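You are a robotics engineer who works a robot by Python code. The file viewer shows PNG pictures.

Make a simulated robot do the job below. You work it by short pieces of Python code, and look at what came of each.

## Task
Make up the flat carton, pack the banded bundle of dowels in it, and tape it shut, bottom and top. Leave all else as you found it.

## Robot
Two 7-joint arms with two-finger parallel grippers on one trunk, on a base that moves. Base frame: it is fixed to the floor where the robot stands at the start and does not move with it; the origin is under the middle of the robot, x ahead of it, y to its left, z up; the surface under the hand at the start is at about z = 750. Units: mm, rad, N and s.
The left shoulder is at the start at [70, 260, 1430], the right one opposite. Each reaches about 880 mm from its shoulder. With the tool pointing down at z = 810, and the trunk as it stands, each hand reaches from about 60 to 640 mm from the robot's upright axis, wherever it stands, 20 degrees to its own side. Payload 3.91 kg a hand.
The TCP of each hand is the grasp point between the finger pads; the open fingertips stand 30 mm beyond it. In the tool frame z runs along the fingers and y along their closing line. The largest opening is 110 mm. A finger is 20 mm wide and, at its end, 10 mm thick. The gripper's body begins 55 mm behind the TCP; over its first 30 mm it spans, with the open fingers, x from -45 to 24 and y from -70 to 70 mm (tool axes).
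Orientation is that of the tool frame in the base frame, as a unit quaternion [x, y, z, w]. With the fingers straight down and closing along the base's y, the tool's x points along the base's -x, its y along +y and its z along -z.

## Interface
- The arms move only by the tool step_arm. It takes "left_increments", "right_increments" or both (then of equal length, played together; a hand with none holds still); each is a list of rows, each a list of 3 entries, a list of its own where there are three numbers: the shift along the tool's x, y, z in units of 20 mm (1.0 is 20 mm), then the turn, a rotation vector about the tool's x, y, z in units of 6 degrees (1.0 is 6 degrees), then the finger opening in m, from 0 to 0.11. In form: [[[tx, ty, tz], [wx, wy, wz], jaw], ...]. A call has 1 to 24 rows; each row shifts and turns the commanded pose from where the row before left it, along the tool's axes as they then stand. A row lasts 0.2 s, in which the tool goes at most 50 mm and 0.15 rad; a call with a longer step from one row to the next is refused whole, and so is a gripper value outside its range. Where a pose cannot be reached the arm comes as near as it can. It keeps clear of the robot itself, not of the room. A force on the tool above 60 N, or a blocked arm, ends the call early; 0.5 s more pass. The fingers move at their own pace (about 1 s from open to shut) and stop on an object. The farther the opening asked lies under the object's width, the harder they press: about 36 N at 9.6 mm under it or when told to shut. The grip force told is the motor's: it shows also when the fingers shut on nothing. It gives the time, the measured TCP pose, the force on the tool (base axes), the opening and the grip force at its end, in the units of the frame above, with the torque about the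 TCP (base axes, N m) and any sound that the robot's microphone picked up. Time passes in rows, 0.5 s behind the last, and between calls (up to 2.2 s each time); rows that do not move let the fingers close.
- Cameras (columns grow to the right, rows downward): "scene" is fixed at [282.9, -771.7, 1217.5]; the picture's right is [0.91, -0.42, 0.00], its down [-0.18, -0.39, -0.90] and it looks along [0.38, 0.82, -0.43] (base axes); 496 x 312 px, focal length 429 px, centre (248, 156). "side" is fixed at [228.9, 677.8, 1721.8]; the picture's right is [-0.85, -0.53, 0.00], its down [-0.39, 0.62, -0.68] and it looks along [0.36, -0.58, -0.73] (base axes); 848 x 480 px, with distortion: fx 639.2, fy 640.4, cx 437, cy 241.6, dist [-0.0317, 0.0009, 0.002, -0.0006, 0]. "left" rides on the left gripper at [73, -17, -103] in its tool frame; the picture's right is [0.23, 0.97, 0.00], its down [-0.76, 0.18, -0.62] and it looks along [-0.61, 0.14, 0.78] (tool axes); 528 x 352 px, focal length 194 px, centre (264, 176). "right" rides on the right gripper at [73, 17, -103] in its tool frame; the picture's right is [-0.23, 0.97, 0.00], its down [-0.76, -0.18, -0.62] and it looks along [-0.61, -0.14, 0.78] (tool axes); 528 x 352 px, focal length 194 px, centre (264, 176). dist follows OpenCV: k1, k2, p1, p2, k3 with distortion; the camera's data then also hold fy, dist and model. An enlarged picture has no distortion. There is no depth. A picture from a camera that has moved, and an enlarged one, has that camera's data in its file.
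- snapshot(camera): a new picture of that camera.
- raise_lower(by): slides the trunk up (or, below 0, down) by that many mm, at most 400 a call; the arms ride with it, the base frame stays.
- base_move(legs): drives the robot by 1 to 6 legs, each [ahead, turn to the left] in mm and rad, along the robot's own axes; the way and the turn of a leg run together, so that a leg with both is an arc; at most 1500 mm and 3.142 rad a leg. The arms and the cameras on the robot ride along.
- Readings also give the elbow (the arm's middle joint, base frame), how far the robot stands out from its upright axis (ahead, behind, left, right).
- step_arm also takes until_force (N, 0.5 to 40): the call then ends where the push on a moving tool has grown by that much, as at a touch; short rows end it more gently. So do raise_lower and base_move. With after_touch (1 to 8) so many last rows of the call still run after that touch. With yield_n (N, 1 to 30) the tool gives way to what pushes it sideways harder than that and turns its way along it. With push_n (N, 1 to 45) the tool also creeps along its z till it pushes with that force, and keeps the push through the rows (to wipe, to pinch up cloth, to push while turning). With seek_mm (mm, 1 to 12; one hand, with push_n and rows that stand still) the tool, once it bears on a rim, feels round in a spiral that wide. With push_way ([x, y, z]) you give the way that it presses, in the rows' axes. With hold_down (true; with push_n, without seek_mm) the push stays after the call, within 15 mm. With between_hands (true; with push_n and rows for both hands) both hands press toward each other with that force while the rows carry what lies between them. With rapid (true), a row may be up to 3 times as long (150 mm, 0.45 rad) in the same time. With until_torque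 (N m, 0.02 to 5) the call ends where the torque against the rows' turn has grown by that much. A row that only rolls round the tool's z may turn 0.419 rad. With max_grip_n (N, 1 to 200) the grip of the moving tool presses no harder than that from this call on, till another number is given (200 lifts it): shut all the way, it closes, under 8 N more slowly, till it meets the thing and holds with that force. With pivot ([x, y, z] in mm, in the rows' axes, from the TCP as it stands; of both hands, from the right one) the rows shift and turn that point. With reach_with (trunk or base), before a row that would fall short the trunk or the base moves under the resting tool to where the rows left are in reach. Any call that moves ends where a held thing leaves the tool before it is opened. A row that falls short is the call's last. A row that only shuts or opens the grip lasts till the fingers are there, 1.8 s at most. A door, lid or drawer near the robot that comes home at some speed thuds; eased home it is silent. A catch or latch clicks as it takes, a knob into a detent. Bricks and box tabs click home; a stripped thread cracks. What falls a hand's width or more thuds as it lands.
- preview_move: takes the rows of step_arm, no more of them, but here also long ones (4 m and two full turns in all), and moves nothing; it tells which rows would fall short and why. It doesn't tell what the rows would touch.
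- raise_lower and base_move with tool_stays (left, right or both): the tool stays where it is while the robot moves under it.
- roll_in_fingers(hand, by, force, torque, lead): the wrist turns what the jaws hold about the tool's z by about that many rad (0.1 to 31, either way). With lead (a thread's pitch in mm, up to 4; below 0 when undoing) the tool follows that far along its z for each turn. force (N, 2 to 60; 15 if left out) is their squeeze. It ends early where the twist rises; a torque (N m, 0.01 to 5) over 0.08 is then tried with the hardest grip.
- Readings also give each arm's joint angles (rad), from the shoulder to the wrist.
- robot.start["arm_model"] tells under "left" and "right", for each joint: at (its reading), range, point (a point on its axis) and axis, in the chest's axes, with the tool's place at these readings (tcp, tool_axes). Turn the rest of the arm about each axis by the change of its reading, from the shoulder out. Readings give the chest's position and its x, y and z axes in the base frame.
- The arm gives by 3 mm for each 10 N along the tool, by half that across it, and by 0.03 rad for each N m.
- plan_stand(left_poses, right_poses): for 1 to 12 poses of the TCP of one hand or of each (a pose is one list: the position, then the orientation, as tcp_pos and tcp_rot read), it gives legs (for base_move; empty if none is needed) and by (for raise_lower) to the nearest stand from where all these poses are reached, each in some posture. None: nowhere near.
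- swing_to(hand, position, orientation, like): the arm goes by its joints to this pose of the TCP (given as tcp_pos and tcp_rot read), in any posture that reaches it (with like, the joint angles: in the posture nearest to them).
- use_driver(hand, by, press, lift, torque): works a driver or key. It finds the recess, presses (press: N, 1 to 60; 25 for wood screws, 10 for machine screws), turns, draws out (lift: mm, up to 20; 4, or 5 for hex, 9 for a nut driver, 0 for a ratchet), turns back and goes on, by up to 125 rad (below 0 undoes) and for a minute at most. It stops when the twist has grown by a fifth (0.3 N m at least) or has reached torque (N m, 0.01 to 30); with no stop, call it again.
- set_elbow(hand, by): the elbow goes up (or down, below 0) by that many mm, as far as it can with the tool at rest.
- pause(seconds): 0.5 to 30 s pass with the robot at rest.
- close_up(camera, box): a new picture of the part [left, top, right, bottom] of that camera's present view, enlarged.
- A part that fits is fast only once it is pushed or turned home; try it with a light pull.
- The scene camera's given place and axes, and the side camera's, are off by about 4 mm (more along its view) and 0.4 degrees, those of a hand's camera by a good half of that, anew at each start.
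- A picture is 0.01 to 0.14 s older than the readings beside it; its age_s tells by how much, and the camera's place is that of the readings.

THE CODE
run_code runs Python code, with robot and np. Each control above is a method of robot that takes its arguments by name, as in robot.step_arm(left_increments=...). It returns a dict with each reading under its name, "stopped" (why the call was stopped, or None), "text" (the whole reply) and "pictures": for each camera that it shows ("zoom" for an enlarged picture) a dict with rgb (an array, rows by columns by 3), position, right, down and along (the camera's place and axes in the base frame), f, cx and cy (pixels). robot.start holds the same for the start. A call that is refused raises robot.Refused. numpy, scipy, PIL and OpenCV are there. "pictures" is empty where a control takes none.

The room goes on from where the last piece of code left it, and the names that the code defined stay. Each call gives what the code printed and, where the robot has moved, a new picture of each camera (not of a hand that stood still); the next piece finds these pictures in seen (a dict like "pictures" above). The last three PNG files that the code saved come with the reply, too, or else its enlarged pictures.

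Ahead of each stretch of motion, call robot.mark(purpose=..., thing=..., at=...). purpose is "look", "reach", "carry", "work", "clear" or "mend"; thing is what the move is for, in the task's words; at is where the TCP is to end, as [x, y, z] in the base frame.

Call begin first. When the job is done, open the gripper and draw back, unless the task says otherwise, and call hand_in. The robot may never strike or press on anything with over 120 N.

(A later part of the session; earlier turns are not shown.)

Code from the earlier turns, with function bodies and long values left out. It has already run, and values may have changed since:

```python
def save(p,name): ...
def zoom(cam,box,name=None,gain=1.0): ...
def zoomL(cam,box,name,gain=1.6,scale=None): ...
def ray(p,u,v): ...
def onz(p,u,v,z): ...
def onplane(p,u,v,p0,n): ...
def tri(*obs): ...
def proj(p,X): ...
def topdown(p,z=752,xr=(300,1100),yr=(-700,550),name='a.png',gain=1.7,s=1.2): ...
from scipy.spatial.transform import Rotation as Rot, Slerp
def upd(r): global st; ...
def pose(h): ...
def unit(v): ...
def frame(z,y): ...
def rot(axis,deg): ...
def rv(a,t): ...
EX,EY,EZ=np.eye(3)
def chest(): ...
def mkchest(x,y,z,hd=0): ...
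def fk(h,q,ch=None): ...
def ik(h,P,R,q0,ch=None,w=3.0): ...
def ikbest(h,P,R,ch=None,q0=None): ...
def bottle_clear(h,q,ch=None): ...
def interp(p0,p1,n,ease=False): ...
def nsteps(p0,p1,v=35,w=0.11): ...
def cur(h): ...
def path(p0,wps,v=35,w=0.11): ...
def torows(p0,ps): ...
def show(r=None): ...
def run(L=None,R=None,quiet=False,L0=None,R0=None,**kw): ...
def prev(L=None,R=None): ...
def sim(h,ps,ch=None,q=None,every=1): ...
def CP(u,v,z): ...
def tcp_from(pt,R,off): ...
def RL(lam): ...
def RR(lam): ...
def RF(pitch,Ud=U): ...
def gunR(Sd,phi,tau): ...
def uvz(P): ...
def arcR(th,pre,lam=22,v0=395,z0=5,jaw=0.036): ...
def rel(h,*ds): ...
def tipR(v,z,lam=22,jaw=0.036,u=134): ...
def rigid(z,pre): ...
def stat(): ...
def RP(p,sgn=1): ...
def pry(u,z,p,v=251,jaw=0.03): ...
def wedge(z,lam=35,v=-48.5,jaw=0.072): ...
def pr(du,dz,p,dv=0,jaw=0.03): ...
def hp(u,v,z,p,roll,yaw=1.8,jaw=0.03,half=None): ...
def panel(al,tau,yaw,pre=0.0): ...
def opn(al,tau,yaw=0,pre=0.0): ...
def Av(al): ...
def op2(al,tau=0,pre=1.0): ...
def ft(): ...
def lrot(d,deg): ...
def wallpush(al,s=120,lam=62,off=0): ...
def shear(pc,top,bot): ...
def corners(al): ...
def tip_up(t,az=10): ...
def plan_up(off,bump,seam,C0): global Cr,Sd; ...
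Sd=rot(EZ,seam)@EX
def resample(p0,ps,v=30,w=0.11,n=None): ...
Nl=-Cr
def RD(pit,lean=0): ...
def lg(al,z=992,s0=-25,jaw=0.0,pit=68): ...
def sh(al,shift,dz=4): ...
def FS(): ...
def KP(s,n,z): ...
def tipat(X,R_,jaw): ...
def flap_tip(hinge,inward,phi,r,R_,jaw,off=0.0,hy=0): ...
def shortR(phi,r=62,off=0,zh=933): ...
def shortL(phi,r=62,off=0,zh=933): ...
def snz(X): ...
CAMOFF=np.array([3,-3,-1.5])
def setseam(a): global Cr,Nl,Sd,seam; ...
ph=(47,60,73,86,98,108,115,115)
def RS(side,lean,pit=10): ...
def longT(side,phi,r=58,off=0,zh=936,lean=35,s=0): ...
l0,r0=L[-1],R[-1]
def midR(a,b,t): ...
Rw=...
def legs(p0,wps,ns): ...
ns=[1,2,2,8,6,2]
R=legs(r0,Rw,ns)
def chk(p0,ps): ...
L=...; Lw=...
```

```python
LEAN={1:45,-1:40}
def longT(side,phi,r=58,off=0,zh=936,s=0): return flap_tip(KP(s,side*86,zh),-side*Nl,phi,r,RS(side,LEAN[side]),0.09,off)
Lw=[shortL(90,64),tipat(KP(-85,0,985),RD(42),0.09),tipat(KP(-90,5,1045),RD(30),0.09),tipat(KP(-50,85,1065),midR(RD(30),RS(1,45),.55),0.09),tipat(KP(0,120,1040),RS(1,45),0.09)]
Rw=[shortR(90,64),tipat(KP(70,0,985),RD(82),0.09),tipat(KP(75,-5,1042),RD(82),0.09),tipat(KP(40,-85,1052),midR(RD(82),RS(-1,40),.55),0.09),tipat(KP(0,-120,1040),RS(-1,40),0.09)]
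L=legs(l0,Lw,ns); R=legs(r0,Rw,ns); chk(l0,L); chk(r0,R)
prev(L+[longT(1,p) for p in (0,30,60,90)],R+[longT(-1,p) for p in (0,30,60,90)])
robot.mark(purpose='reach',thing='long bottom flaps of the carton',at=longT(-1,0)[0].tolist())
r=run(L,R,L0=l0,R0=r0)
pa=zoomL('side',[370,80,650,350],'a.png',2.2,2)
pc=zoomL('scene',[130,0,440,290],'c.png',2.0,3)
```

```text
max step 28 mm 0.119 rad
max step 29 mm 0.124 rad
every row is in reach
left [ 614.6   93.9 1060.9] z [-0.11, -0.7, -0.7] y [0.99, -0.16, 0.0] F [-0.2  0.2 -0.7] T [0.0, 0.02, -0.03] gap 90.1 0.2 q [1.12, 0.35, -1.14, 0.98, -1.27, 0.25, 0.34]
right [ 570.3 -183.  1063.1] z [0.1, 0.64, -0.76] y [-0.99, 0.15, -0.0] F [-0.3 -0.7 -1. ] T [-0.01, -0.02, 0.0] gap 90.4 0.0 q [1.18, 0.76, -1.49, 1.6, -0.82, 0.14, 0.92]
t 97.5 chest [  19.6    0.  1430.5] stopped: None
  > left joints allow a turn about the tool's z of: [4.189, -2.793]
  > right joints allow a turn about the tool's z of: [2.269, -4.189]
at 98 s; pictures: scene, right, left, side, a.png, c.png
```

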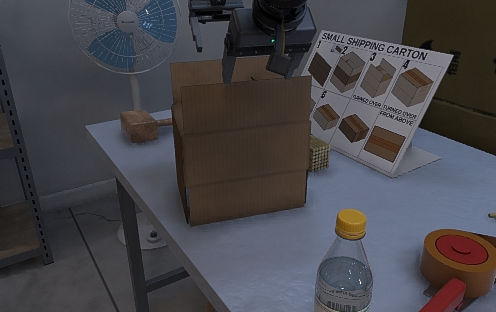

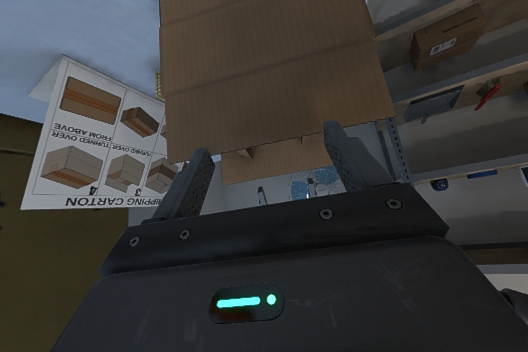

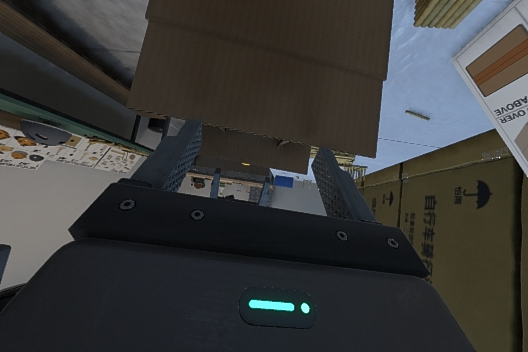

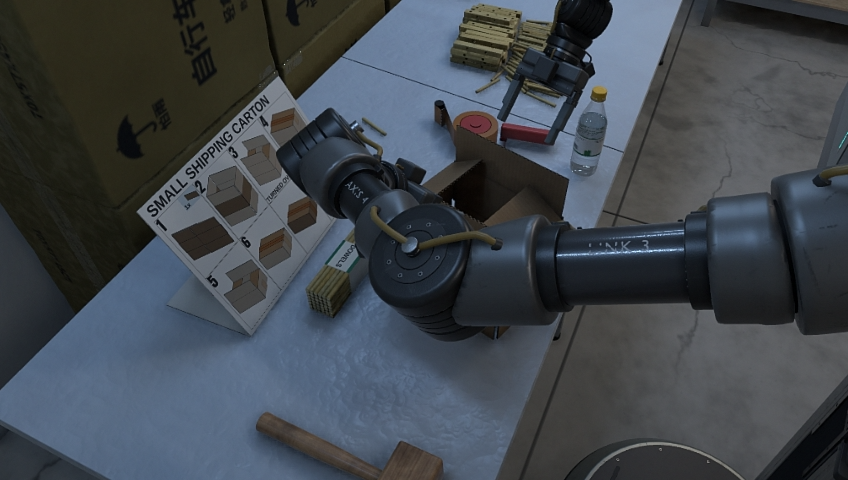

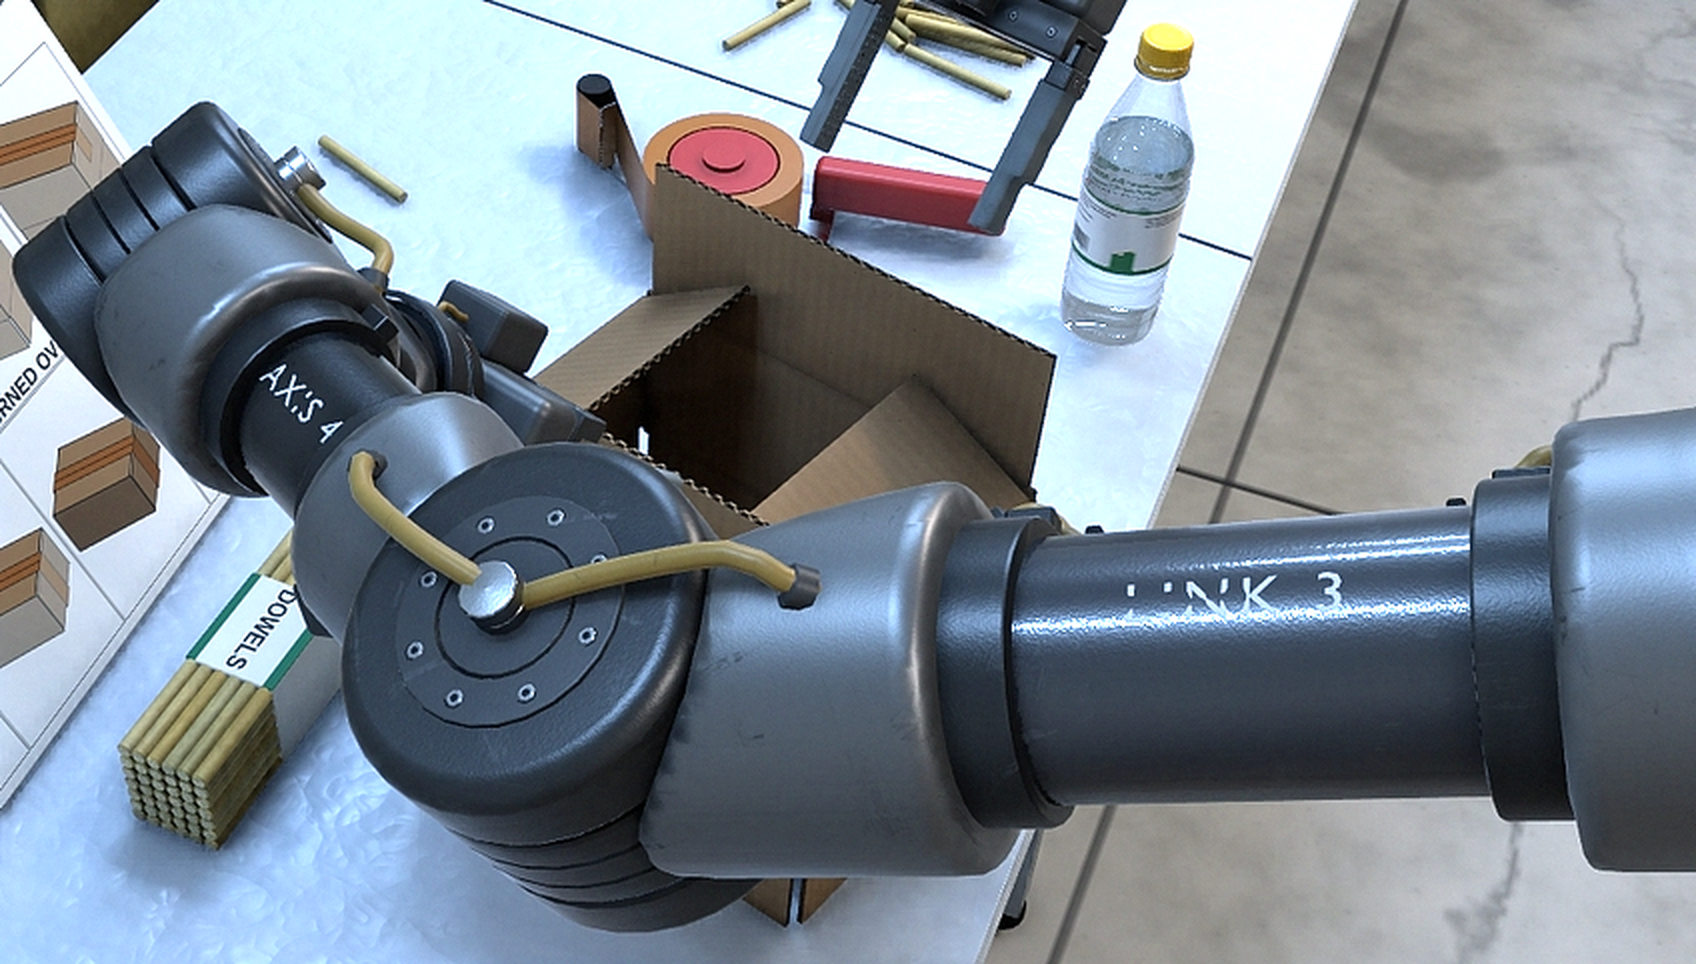

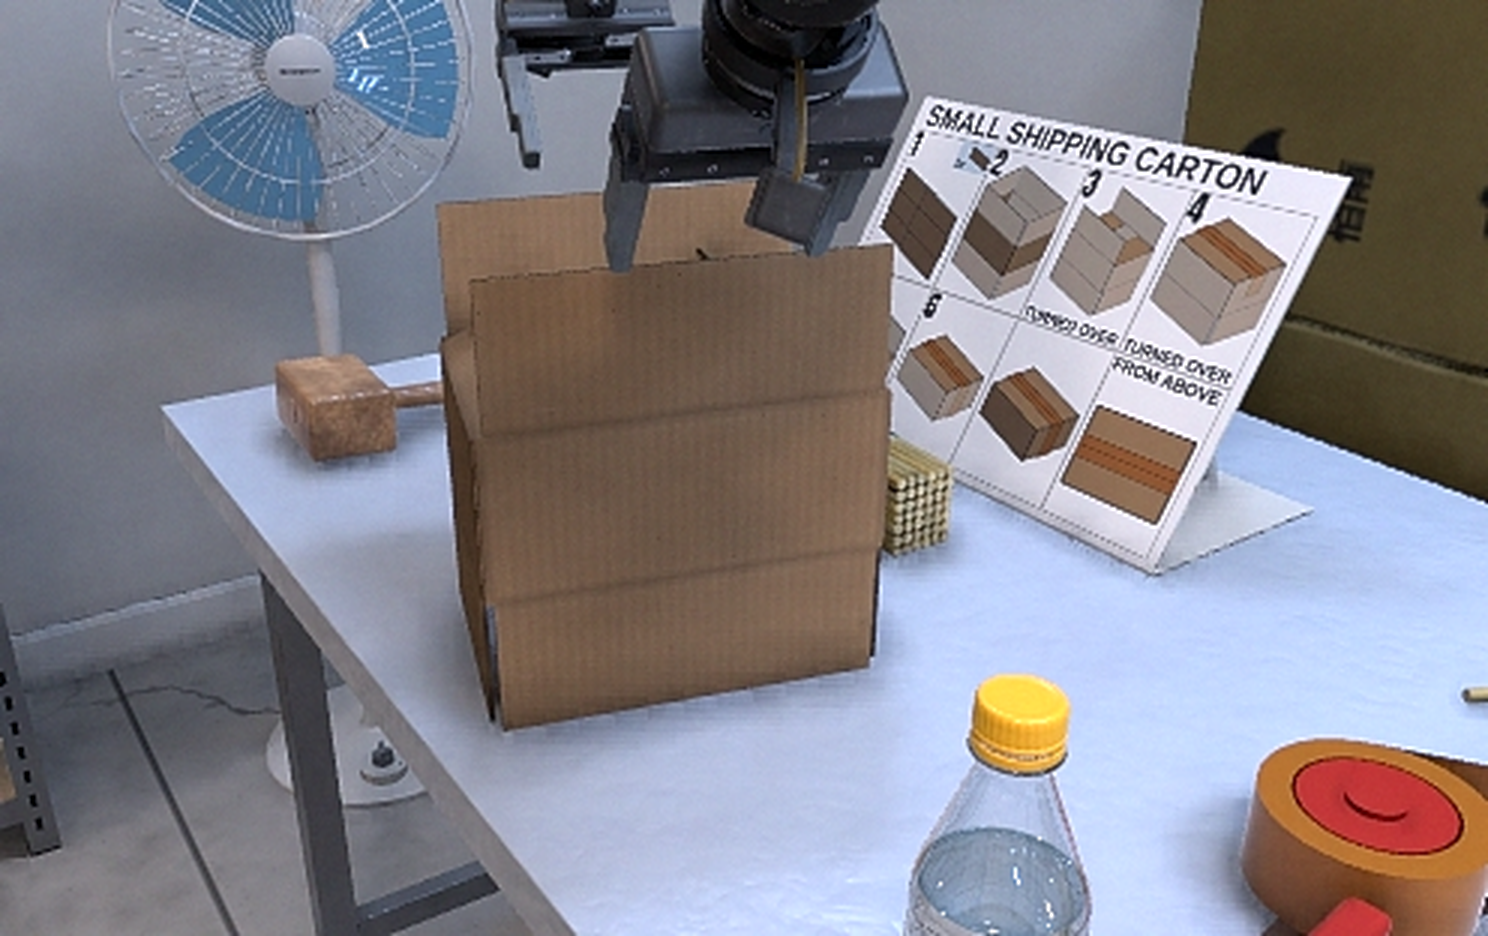

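```python
for n,a,b in [('R near',(471,281),(1056,356)),('R far',(892,243),(657,164))]:
    x,e=tri((pc,*a),(pa,*b)); print(n,snz(x-CAMOFF),e)
print('L near',snz(onz(pc,437,205,1020.5)-CAMOFF),'bot',snz(onz(pa,786,925,749)-CAMOFF))
for n,b in (('far tip',(749,287)),('near tip',(912,377))): print(n,snz(onplane(pa,*b,KP(0,-82,0)+CAMOFF,Nl)-CAMOFF))
L=interp(cur('left'),longT(1,0,62,12),2)+[longT(1,0,62,3)]+[longT(1,p,62) for p in (3,8,13)]
R=interp(cur('right'),longT(-1,0,62,12),2)+[longT(-1,0,62,3)]+[longT(-1,p,62) for p in (3,8,13)]
robot.mark(purpose='work',thing='long bottom flaps of the carton',at=longT(-1,90)[0].tolist())
r=run(L,R); l0,r0=L[-1],R[-1]
pa=zoomL('side',[370,80,650,350],'a.png',2.2,2)
```

```text
R near [-116.7  -89.4 1022.7] [0.5, 0.5]
R far [ 115.5  -80.3 1023.9] [1.8, 1.8]
L near [-114.3   80.  1022. ] bot [-113.    85.1  750.5]
far tip [ 55.6 -82.  976.6]
near tip [-46.2 -82.  974.2]
left [ 606.6   69.4 1018.9] z [-0.1, -0.68, -0.73] y [0.99, -0.15, 0.0] F [ 4.1 27.2 -0.2] T [0.44, -0.15, -0.3] gap 90.1 0.6 q [1.07, 0.29, -1.17, 0.93, -1.2, 0.2, 0.32]
right [ 575.3 -150.1 1019.8] z [0.09, 0.61, -0.78] y [-0.99, 0.15, 0.0] F [ -2.5 -27.4   1.7] T [-0.38, 0.07, 0.15] gap 90.4 0.0 q [1.15, 0.65, -1.54, 1.5, -0.77, 0.1, 0.9]
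t 99.1 chest [  19.2   -0.3 1429.1] stopped: None
  > left joints allow a turn about the tool's z of: [4.363, -2.967]
  > right joints allow a turn about the tool's z of: [2.269, -4.363]
at 99 s; pictures: scene, right, left, side, a.png
```

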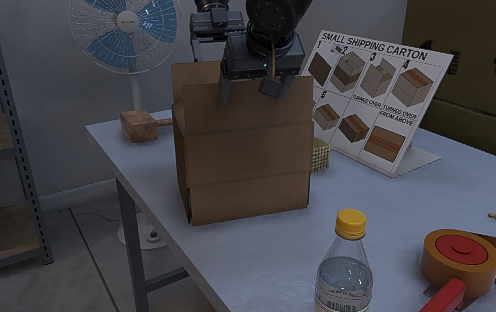

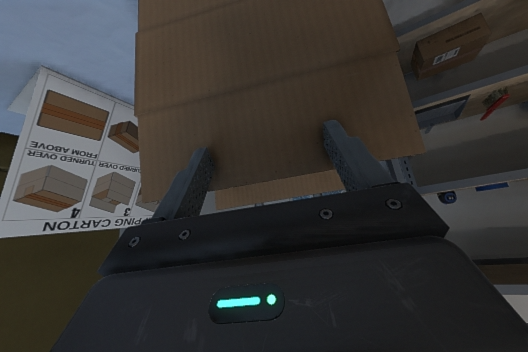

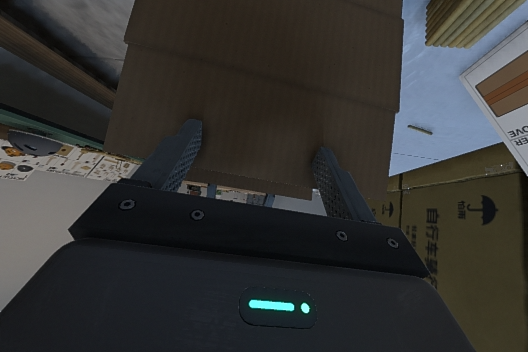

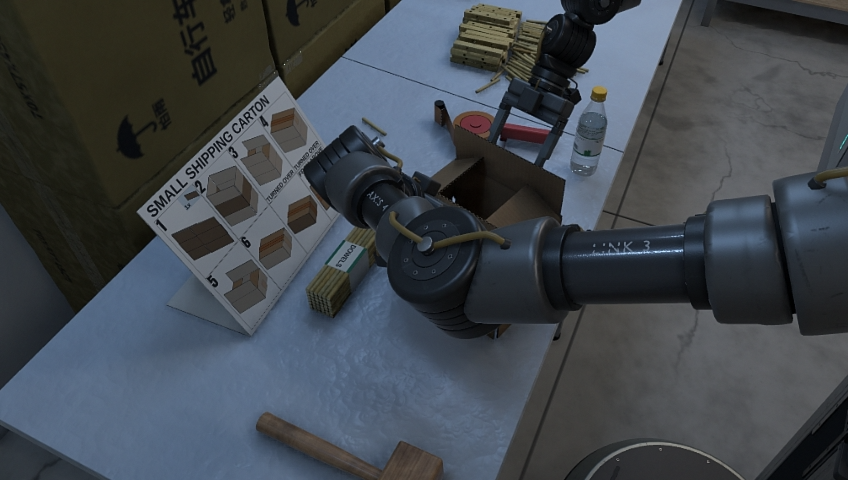

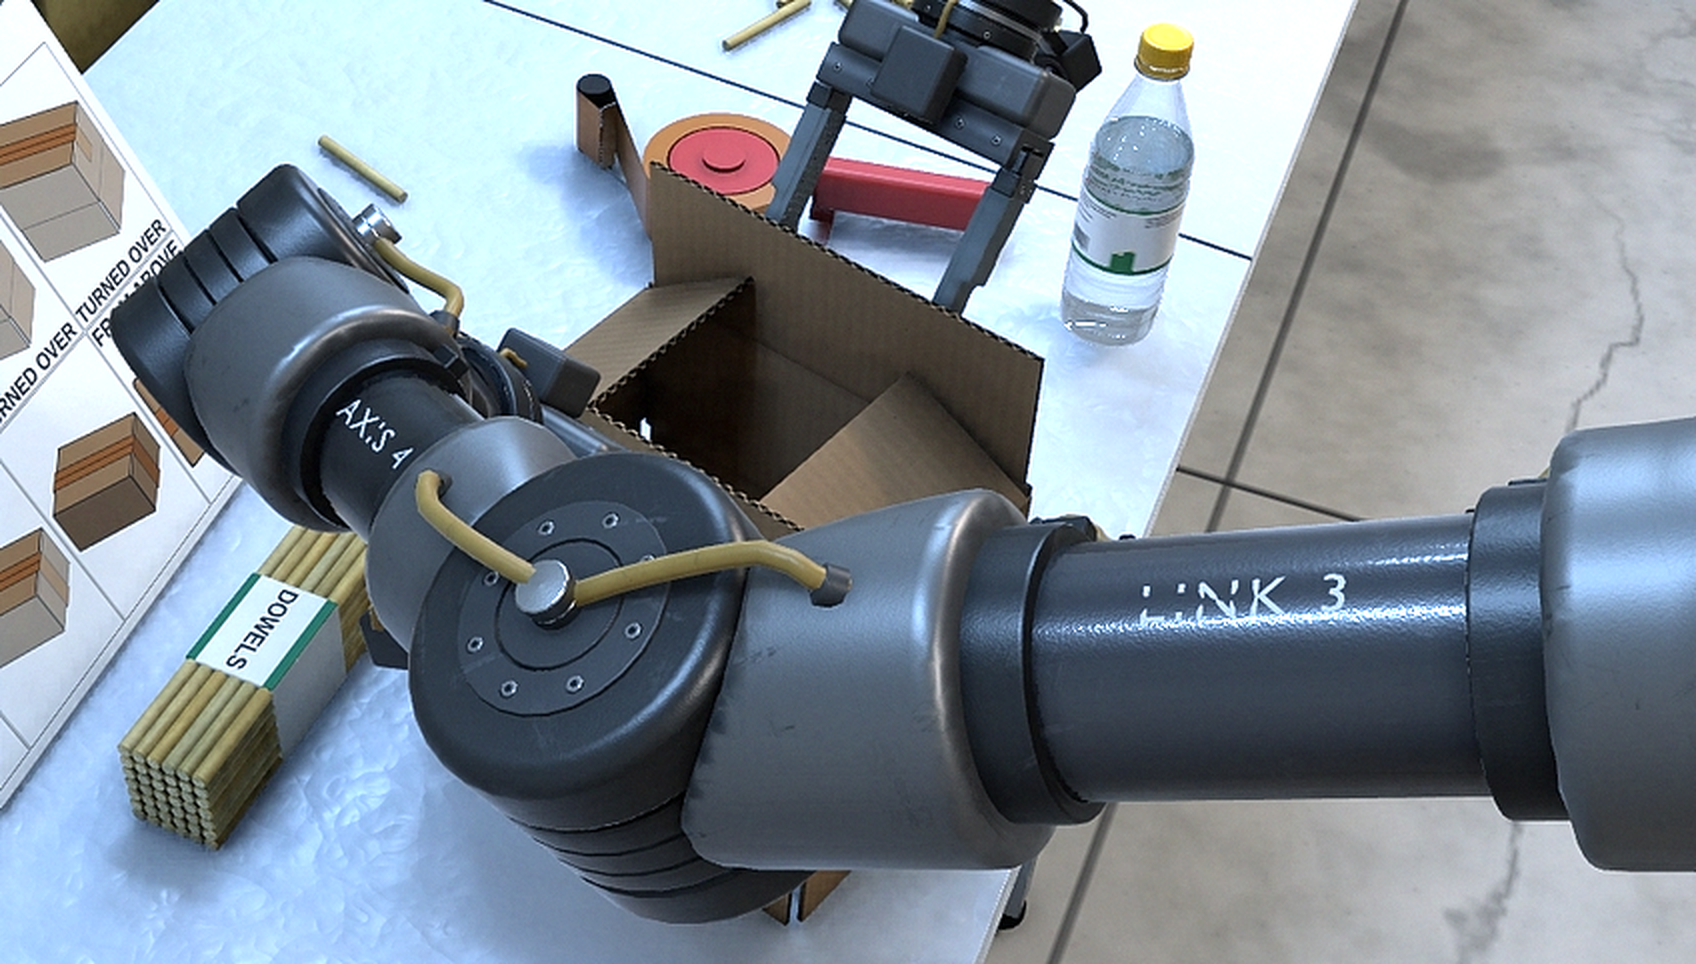

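```python
def holdS(z,n=-38,lean=4,s=2): return tipat(KP(s,n,z),RS(-1,lean),0.11)
Rw=[longT(-1,0,62,2),longT(-1,0,70,12),tipat(KP(0,-108,1040),RS(-1,30),0.11),holdS(1042,-40,8),holdS(985),holdS(935),holdS(908)]
R=legs(r0,Rw,[1,1,2,4,2,3,2]); L=[longT(1,0,62,2),longT(1,0,70,8),longT(1,0,76,8)]
chk(r0,R)
prev(L+[L[-1]]*13+[longT(1,p,70) for p in (30,60,90)],R); q=sim('right',R,every=4)
```

```text
max step 28 mm 0.096 rad
every row is in reach
r 0 [ 573.5 -157.2 1021. ] err 0.0 [1.14, 0.67, -1.54, 1.51, -0.75, 0.12, 0.88] elb [ 375.7 -472.1 1297.6] bottle 166
r 4 [ 575.9 -144.6 1067.4] err 0.0 [1.33, 0.56, -1.59, 1.58, -1.04, -0.02, 1.11] elb [ 416.5 -435.7 1349.3] bottle 235
r 8 [ 586.7  -84.4 1043.3] err 0.0 [1.41, 0.2, -1.72, 1.29, -1.25, -0.07, 1.24] elb [ 460.7 -303.9 1363.1] bottle 311
r 12 [587.  -82.4 964.9] err 0.0 [1.29, 0.11, -1.81, 1.08, -1.14, -0.09, 1.13] elb [ 452.2 -273.  1318.1] bottle 281
r 14 [587.  -82.4 937.9] err 0.0 [1.25, 0.09, -1.84, 1.0, -1.09, -0.08, 1.08] elb [ 447.1 -263.  1301.8] bottle 272
at 99 s; pictures: scene, side
```

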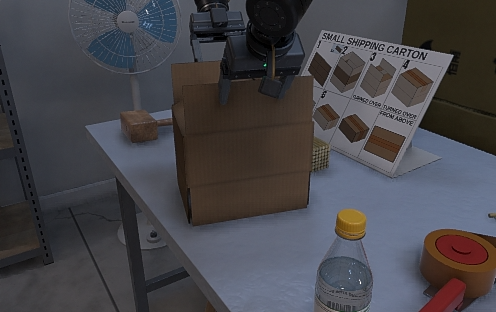

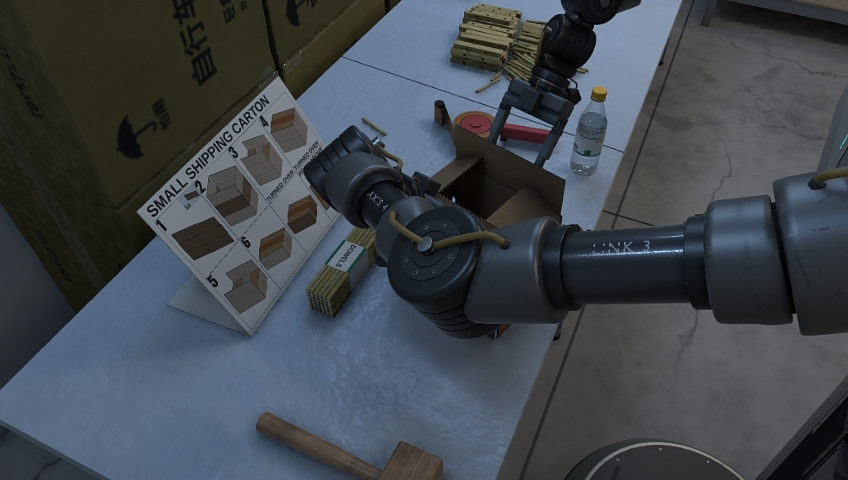

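```python
robot.mark(purpose='work',thing='short bottom flaps of the carton',at=R[-1][0].tolist())
r=run(L,R,L0=l0,R0=r0); l0,r0=L[-1],R[-1]
pa=zoomL('side',[370,80,650,350],'a.png',2.2,2)
pb=zoomL('left',[0,0,528,352],'b.png',2.2,2)
```

```text
left [ 606.7   80.7 1033. ] z [-0.1, -0.7, -0.71] y [0.99, -0.15, -0.0] F [ 0.9 -0.4  0.7] T [-0.02, 0.02, -0.01] gap 90.1 0.0 q [1.09, 0.33, -1.19, 0.97, -1.2, 0.25, 0.35]
right [587.  -79.9 940.1] z [0.01, 0.07, -1.0] y [-0.99, 0.15, -0.0] F [0.7 1.  7. ] T [-0.04, 0.02, -0.01] gap 109.8 0.1 q [1.25, 0.09, -1.82, 1.0, -1.1, -0.1, 1.08]
t 102.4 chest [  17.6   -0.6 1428.1] stopped: None
  > left joints allow a turn about the tool's z of: [4.189, -2.793]
  > right joints allow a turn about the tool's z of: [4.538, -4.538]
at 102 s; pictures: scene, right, left, side, a.png, b.png
```

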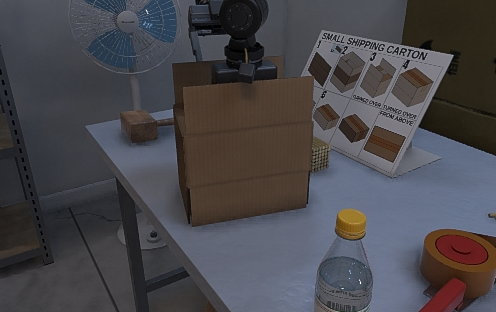

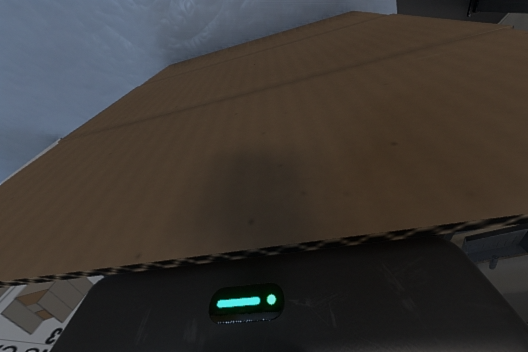

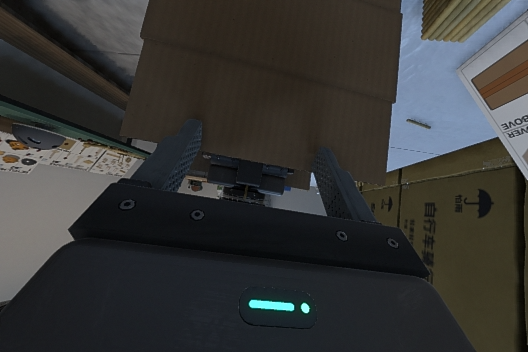

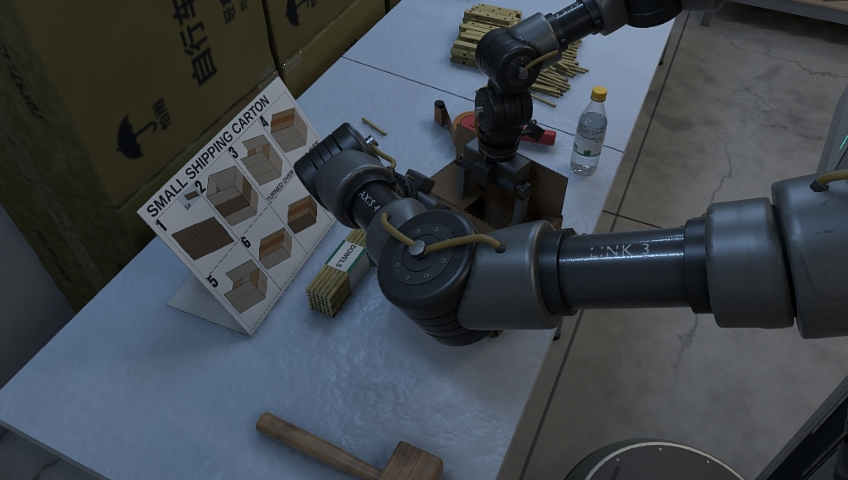

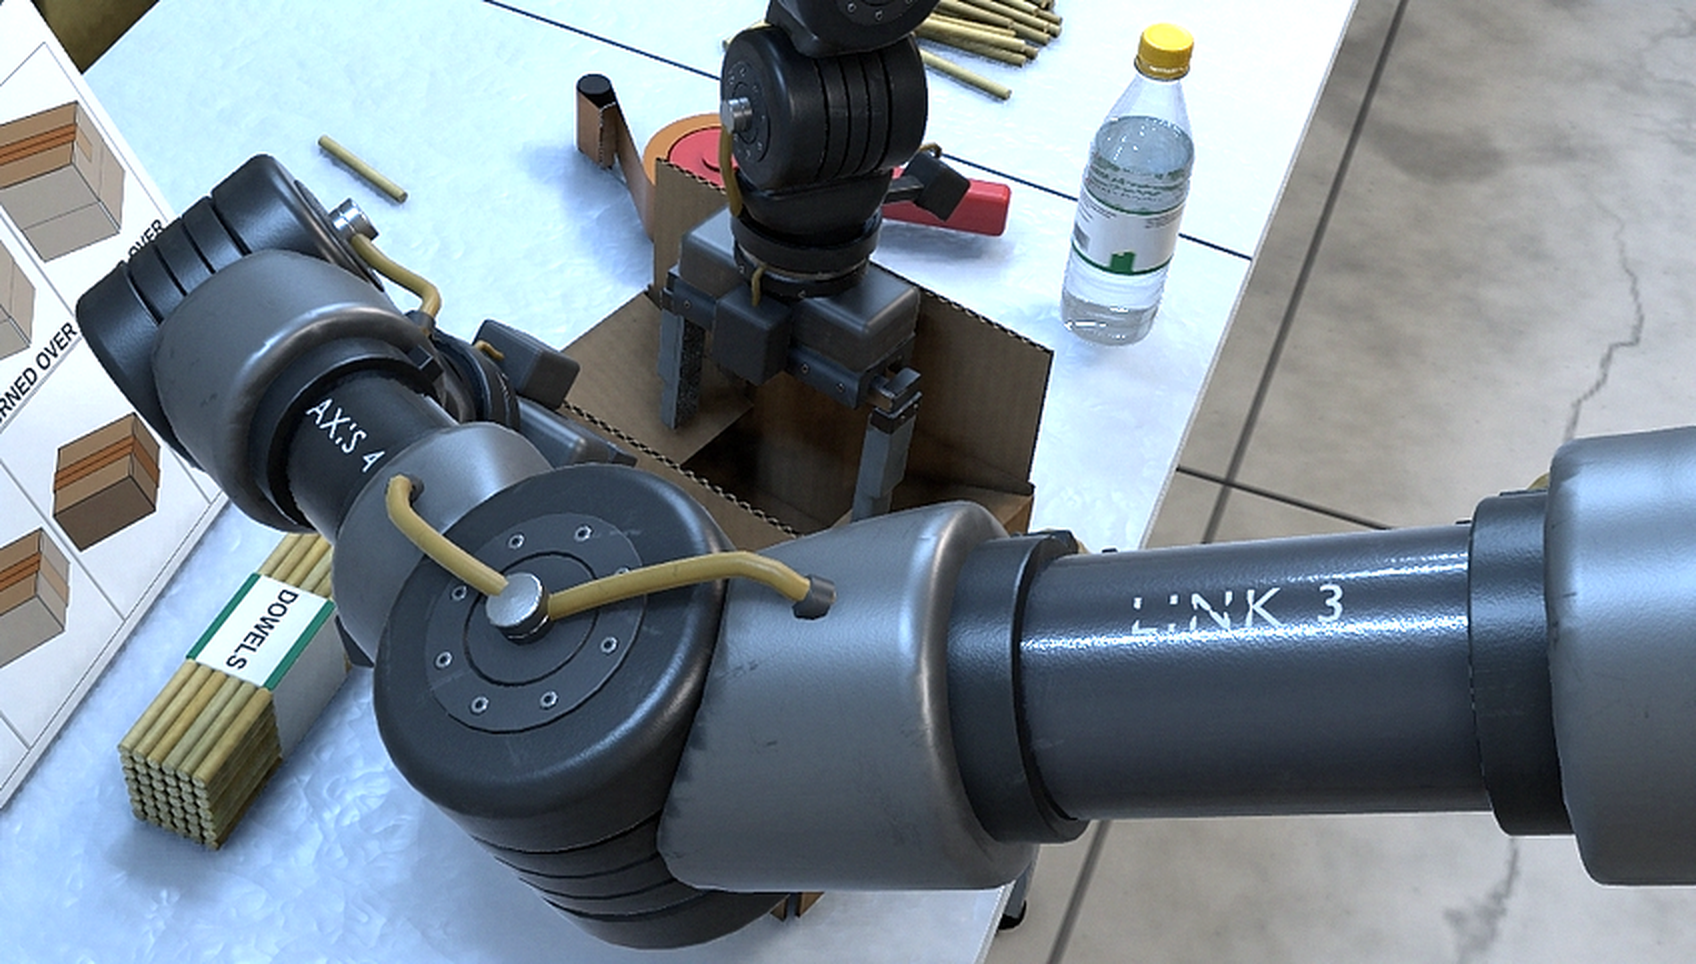

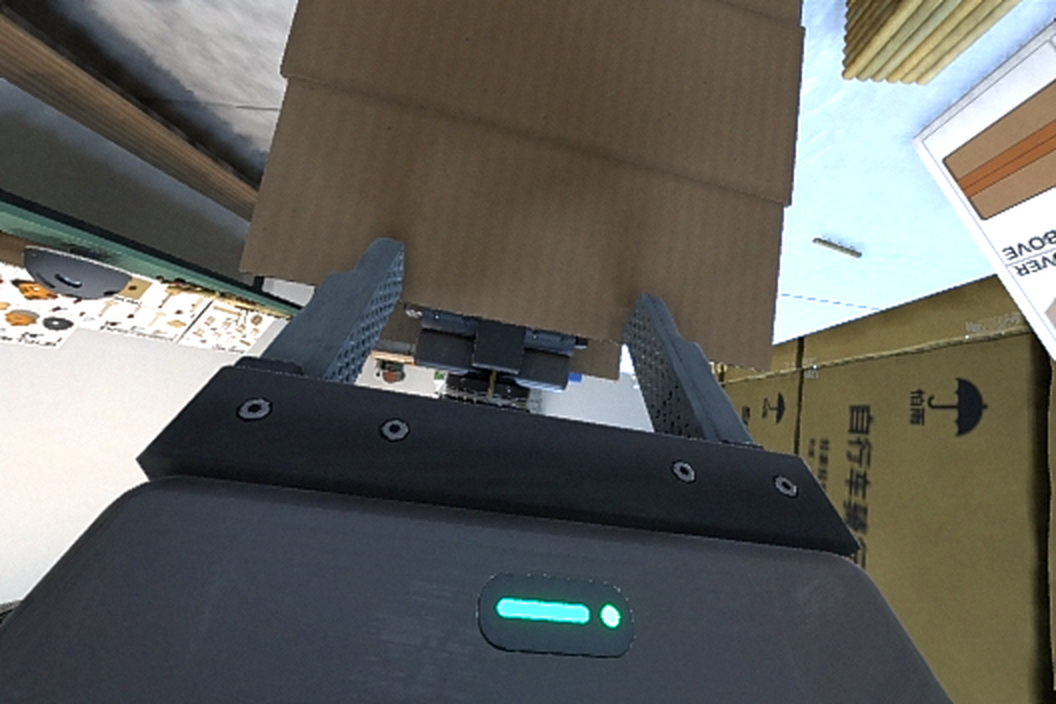

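```python
import inspect
pa=zoomL('side',[370,80,650,350],'a.png')
pb=zoomL('scene',[130,0,440,290],'b.png')
```

```text
at 102 s; pictures: a.png, b.png
```

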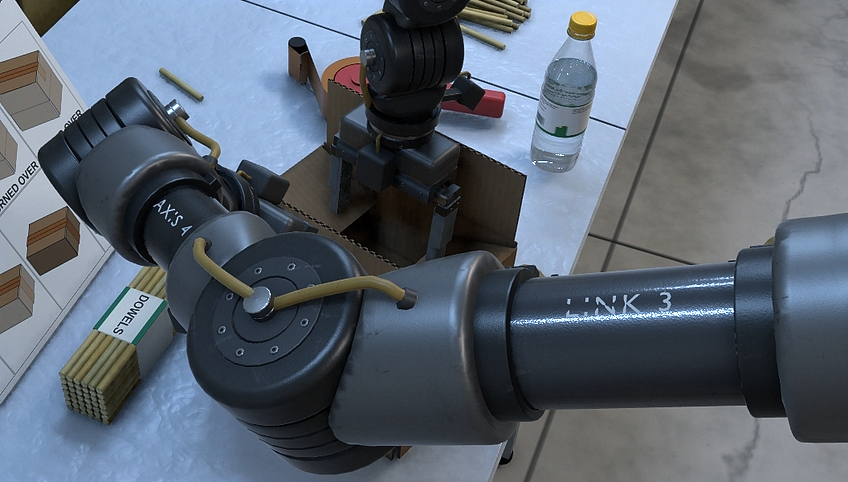

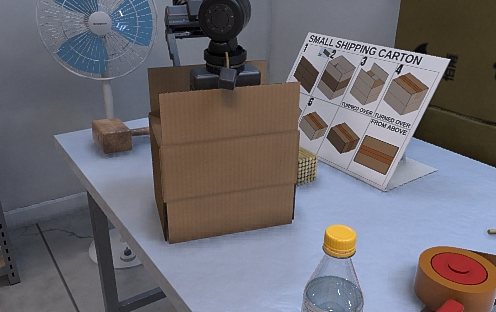

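```python
pl=zoomL('left',[0,0,528,352],'a.png',1.4,2)
pr=zoomL('right',[0,0,528,352],'b.png',1.4,2)
show()
print(snz(pose('left')[0]),snz(pose('right')[0]))
for phi,r in [(0,76),(15,74),(30,70),(45,66),(60,62),(75,59),(90,58)]:
    P,R_,j=longT(1,phi,r); print(phi,snz(P),snz(P+30*R_[:,2]),'cam',snz(P+R_@np.array([80,-17,-112])),'body',snz(P+R_@np.array([24,0,-55])),snz(P+R_@np.array([-45,0,-55])))
P,R_=pose('right'); print('R',snz(P+30*R_[:,2]),'cam',snz(P+R_@np.array([80,17,-112])),'body',snz(P+R_@np.array([24,0,-55])),snz(P+R_@np.array([-45,0,-55])))
```

```text
left [ 606.7   80.7 1033. ] z [-0.1, -0.7, -0.71] y [0.99, -0.15, -0.0] F [ 0.9 -0.4  0.7] T [-0.02, 0.02, -0.01] gap 90.1 0.0 q [1.09, 0.33, -1.19, 0.97, -1.2, 0.25, 0.35]
right [587.  -79.9 940.1] z [0.01, 0.07, -1.0] y [-0.99, 0.15, -0.0] F [0.7 1.  7. ] T [-0.04, 0.02, -0.01] gap 109.8 0.1 q [1.25, 0.09, -1.82, 1.0, -1.1, -0.1, 1.08]
t 102.4 chest [  17.6   -0.6 1428.1] stopped: None
[  -3.2  124.1 1033. ] [  1.6 -37.6 940.1]
0 [   0.   115.4 1033.2] [   0.    94.2 1012. ] cam [ -17.   251.2 1055.8] body [   0.   171.3 1055.1] [   0.   122.5 1103.9]
15 [   0.    94.1 1030.3] [   0.    72.9 1009.1] cam [ -17.   229.9 1052.9] body [   0.   150.  1052.2] [   0.   101.2 1101. ]
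30 [  -0.    75.6 1019.8] [ -0.   54.4 998.6] cam [ -17.   211.4 1042.4] body [   0.   131.5 1041.7] [  -0.    82.7 1090.5]
45 [   0.    61.6 1004.9] [  0.   40.4 983.7] cam [ -17.   197.4 1027.6] body [   0.   117.5 1026.9] [  -0.    68.7 1075.7]
60 [ -0.   55.5 991.6] [ -0.   34.3 970.4] cam [ -17.   191.3 1014.3] body [   0.   111.4 1013.6] [  -0.    62.6 1062.4]
75 [ -0.   51.8 978.5] [ -0.   30.6 957.3] cam [ -17.   187.6 1001.1] body [  -0.   107.7 1000.4] [  -0.    58.9 1049.2]
90 [  0.   49.2 965.4] [  0.   28.  944.2] cam [-17.  185.  988.1] body [  0.  105.1 987.4] [   0.    56.3 1036.1]
R [  1.8 -35.6 910.2] cam [ -15.6 -125.  1046.4] body [  1.5 -65.3 993.4] [  1.2   3.6 998. ]
at 102 s; pictures: a.png, b.png
```

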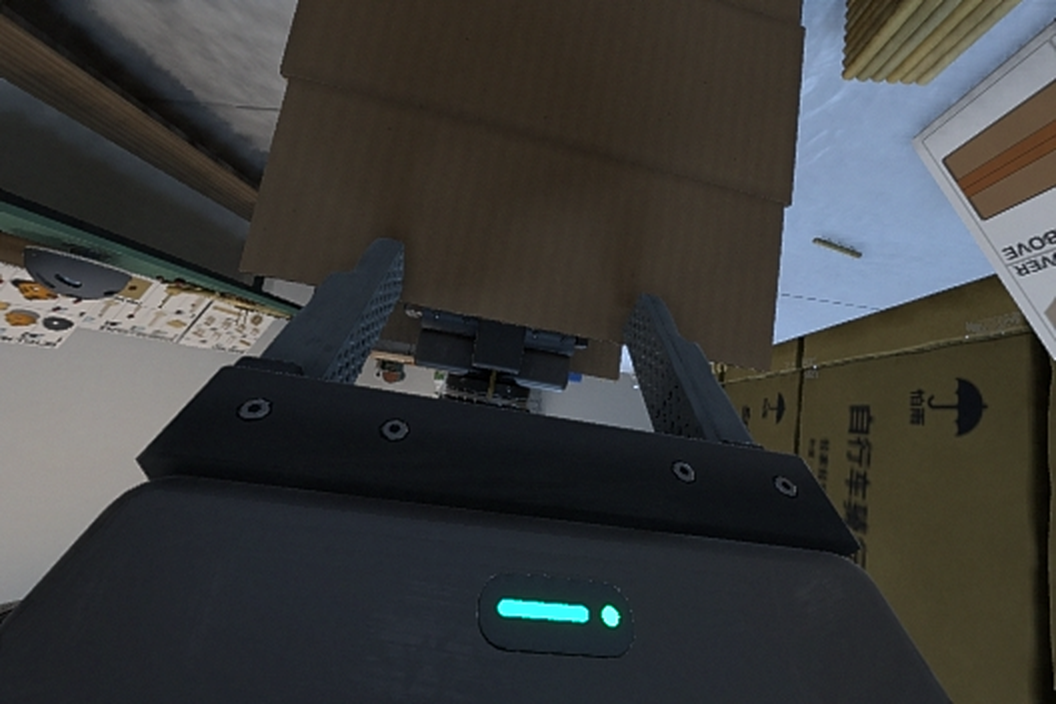

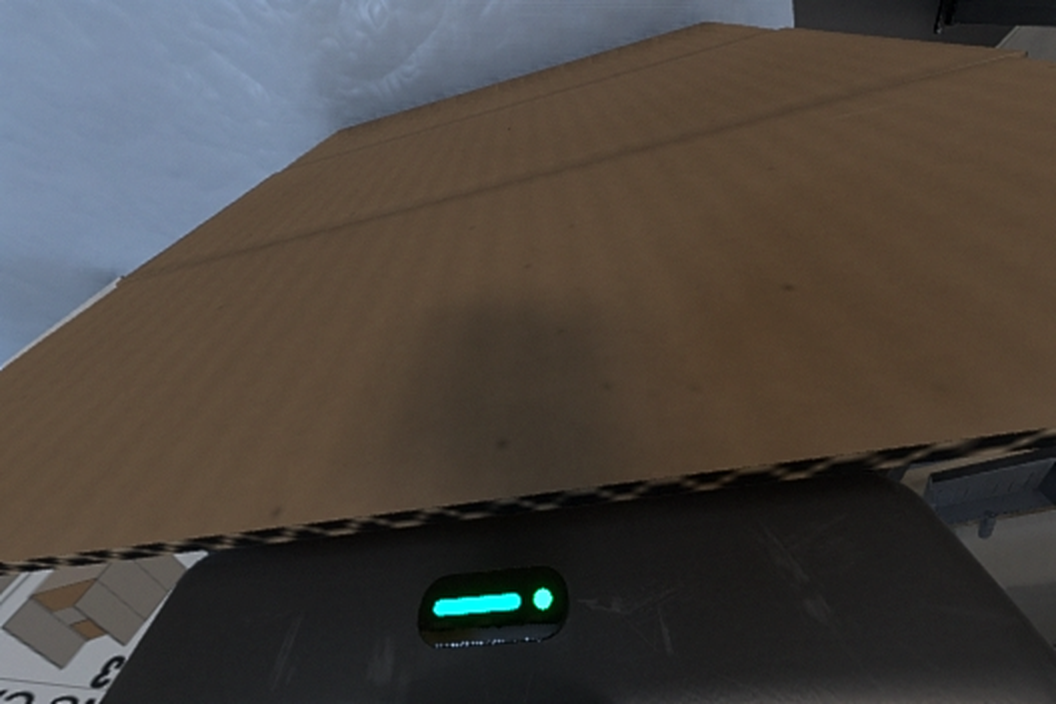

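```python
robot.mark(purpose='work',thing='carton long flap (bottom, left)',at=longT(1,90,58)[0].tolist())
def rr(phi): return float(np.interp(phi,[0,15,30,45,60,75,90],[76,74,70,66,62,59,58]))
La=[longT(1,p,rr(p)) for p in [0,5,11,18,26,34,42,50]]
Lb=[longT(1,p,rr(p)) for p in [58,66,74,81,86,90]]
r=run(L=La+Lb,L0=l0,until_force=22)
pa=zoomL('side',[370,80,650,350],'a.png')
pb=zoomL('scene',[130,0,440,290],'b.png',scale=2)
```

```text
left [596.6   4.5 969.2] z [-0.1, -0.7, -0.71] y [0.99, -0.15, 0.0] F [2.1 0.3 4.2] T [-0.07, 0.03, -0.01] gap 90.2 0.2 q [1.04, 0.13, -1.28, 0.73, -1.06, 0.26, 0.27]
right [586.9 -80.4 939.6] z [0.02, 0.06, -1.0] y [-0.99, 0.15, -0.01] F [ 1.1 -0.4  6.1] T [-0.02, -0.04, 0.04] gap 109.8 0.0 q [1.25, 0.09, -1.83, 1.0, -1.1, -0.1, 1.08]
t 107.4 chest [  17.4   -0.8 1428. ] stopped: None
  > left joints allow a turn about the tool's z of: [4.363, -3.316]
at 107 s; pictures: scene, left, side, a.png, b.png
```

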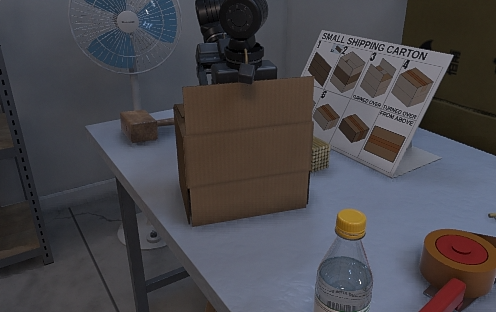

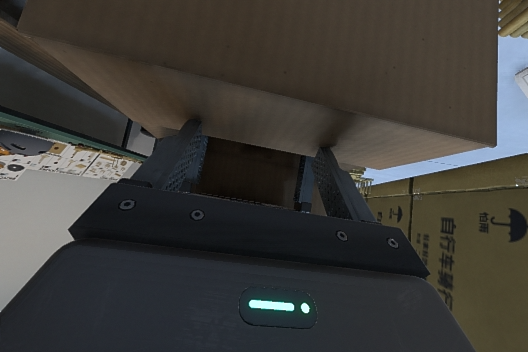

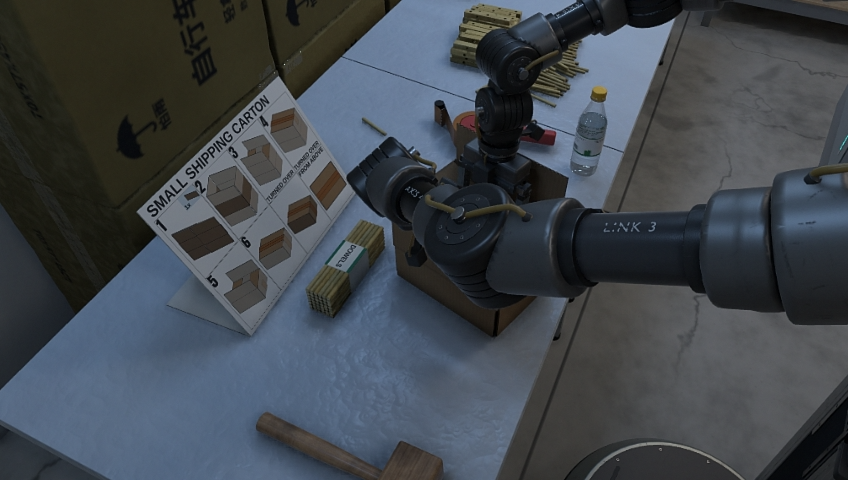

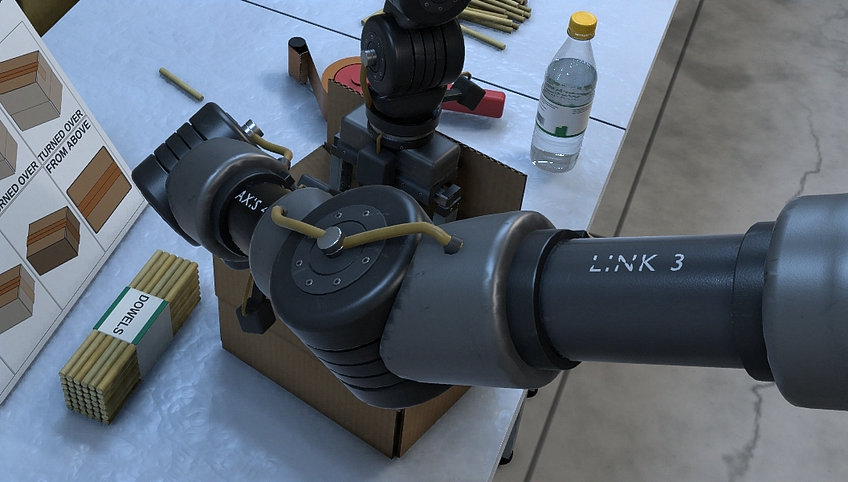

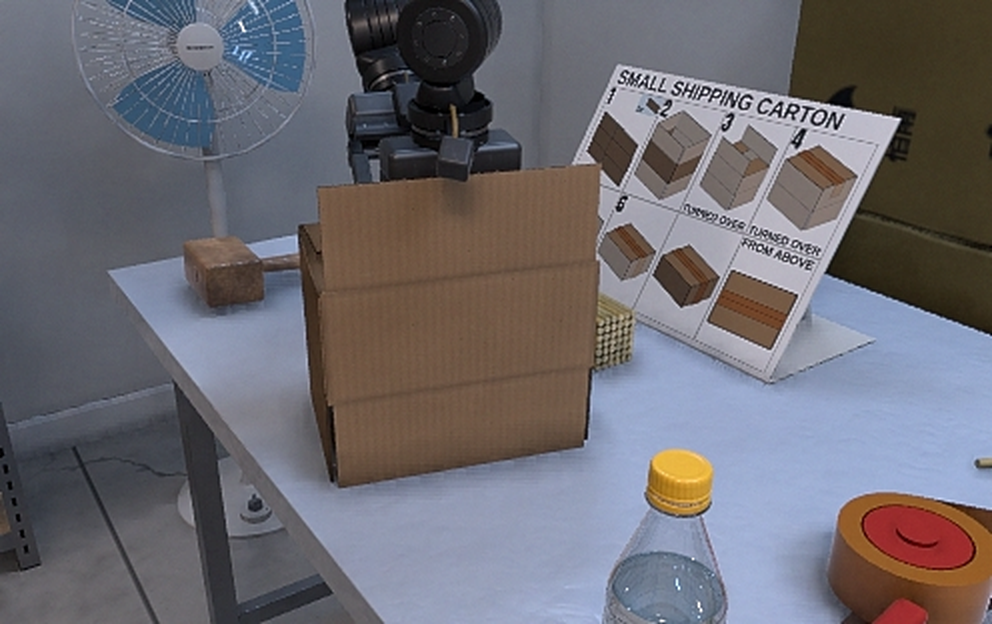

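```python
l1=longT(1,90,58)
print(l1[0],pose('left')[0], r0[0], pose('right')[0])
wp=[tipat(KP(2,-38,960),RS(-1,4),0.11),tipat(KP(1,-46,1020),RS(-1,10),0.10),tipat(KP(0,-66,1043),RS(-1,22),0.09),tipat(KP(0,-95,1043),RS(-1,33),0.09),tipat(KP(0,-108,1028),RS(-1,39),0.09),longT(-1,0,76,9)]
Rout=legs(r0,wp,[3,2,2,2,1,1])
chk(r0,Rout)
l2=(l1[0]+np.array([0,0,-5.]),l1[1],l1[2])
Lp=interp(l1,l2,3)
Rf=[longT(-1,p,rr(p)) for p in [0,5,11,18,26,34,42,50,58,66,74,81,86,90]]
prev(L=Lp,R=Rout+Rf)
sim('right',Rout+Rf,every=4);
```

```text
[598.5   6.2 965.4] [596.6   4.5 969.2] [587.  -82.4 937.9] [586.9 -80.4 939.6]
max step 30 mm 0.105 rad
every row is in reach
r 0 [587.  -82.4 955.3] err 0.0 [1.27, 0.1, -1.81, 1.04, -1.13, -0.09, 1.1] elb [ 448.5 -269.  1310.2] bottle 278
r 4 [ 584.3  -93.2 1049.5] err 0.0 [1.39, 0.27, -1.68, 1.36, -1.22, -0.07, 1.22] elb [ 454.3 -332.  1359.7] bottle 298
r 8 [ 574.2 -152.5 1068.2] err 0.0 [1.27, 0.65, -1.53, 1.6, -0.93, 0.05, 1.03] elb [ 393.7 -464.6 1333.5] bottle 211
r 12 [ 574.9 -148.1 1034.7] err 0.0 [1.16, 0.66, -1.52, 1.53, -0.78, 0.11, 0.91] elb [ 379.1 -469.1 1302.3] bottle 181
r 16 [ 580.5 -111.8 1018.4] err 0.0 [1.14, 0.57, -1.53, 1.46, -0.75, 0.08, 0.92] elb [ 392.5 -439.2 1288.8] bottle 205
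r 20 [583.3 -93.3 987.5] err 0.0 [1.1, 0.5, -1.55, 1.37, -0.71, 0.08, 0.88] elb [ 396.4 -415.8 1270.7] bottle 212
r 24 [583.9 -89.2 966.6] err 0.0 [1.07, 0.47, -1.57, 1.3, -0.68, 0.09, 0.84] elb [ 395.8 -405.2 1259.8] bottle 211
at 107 s; pictures: scene, side
```

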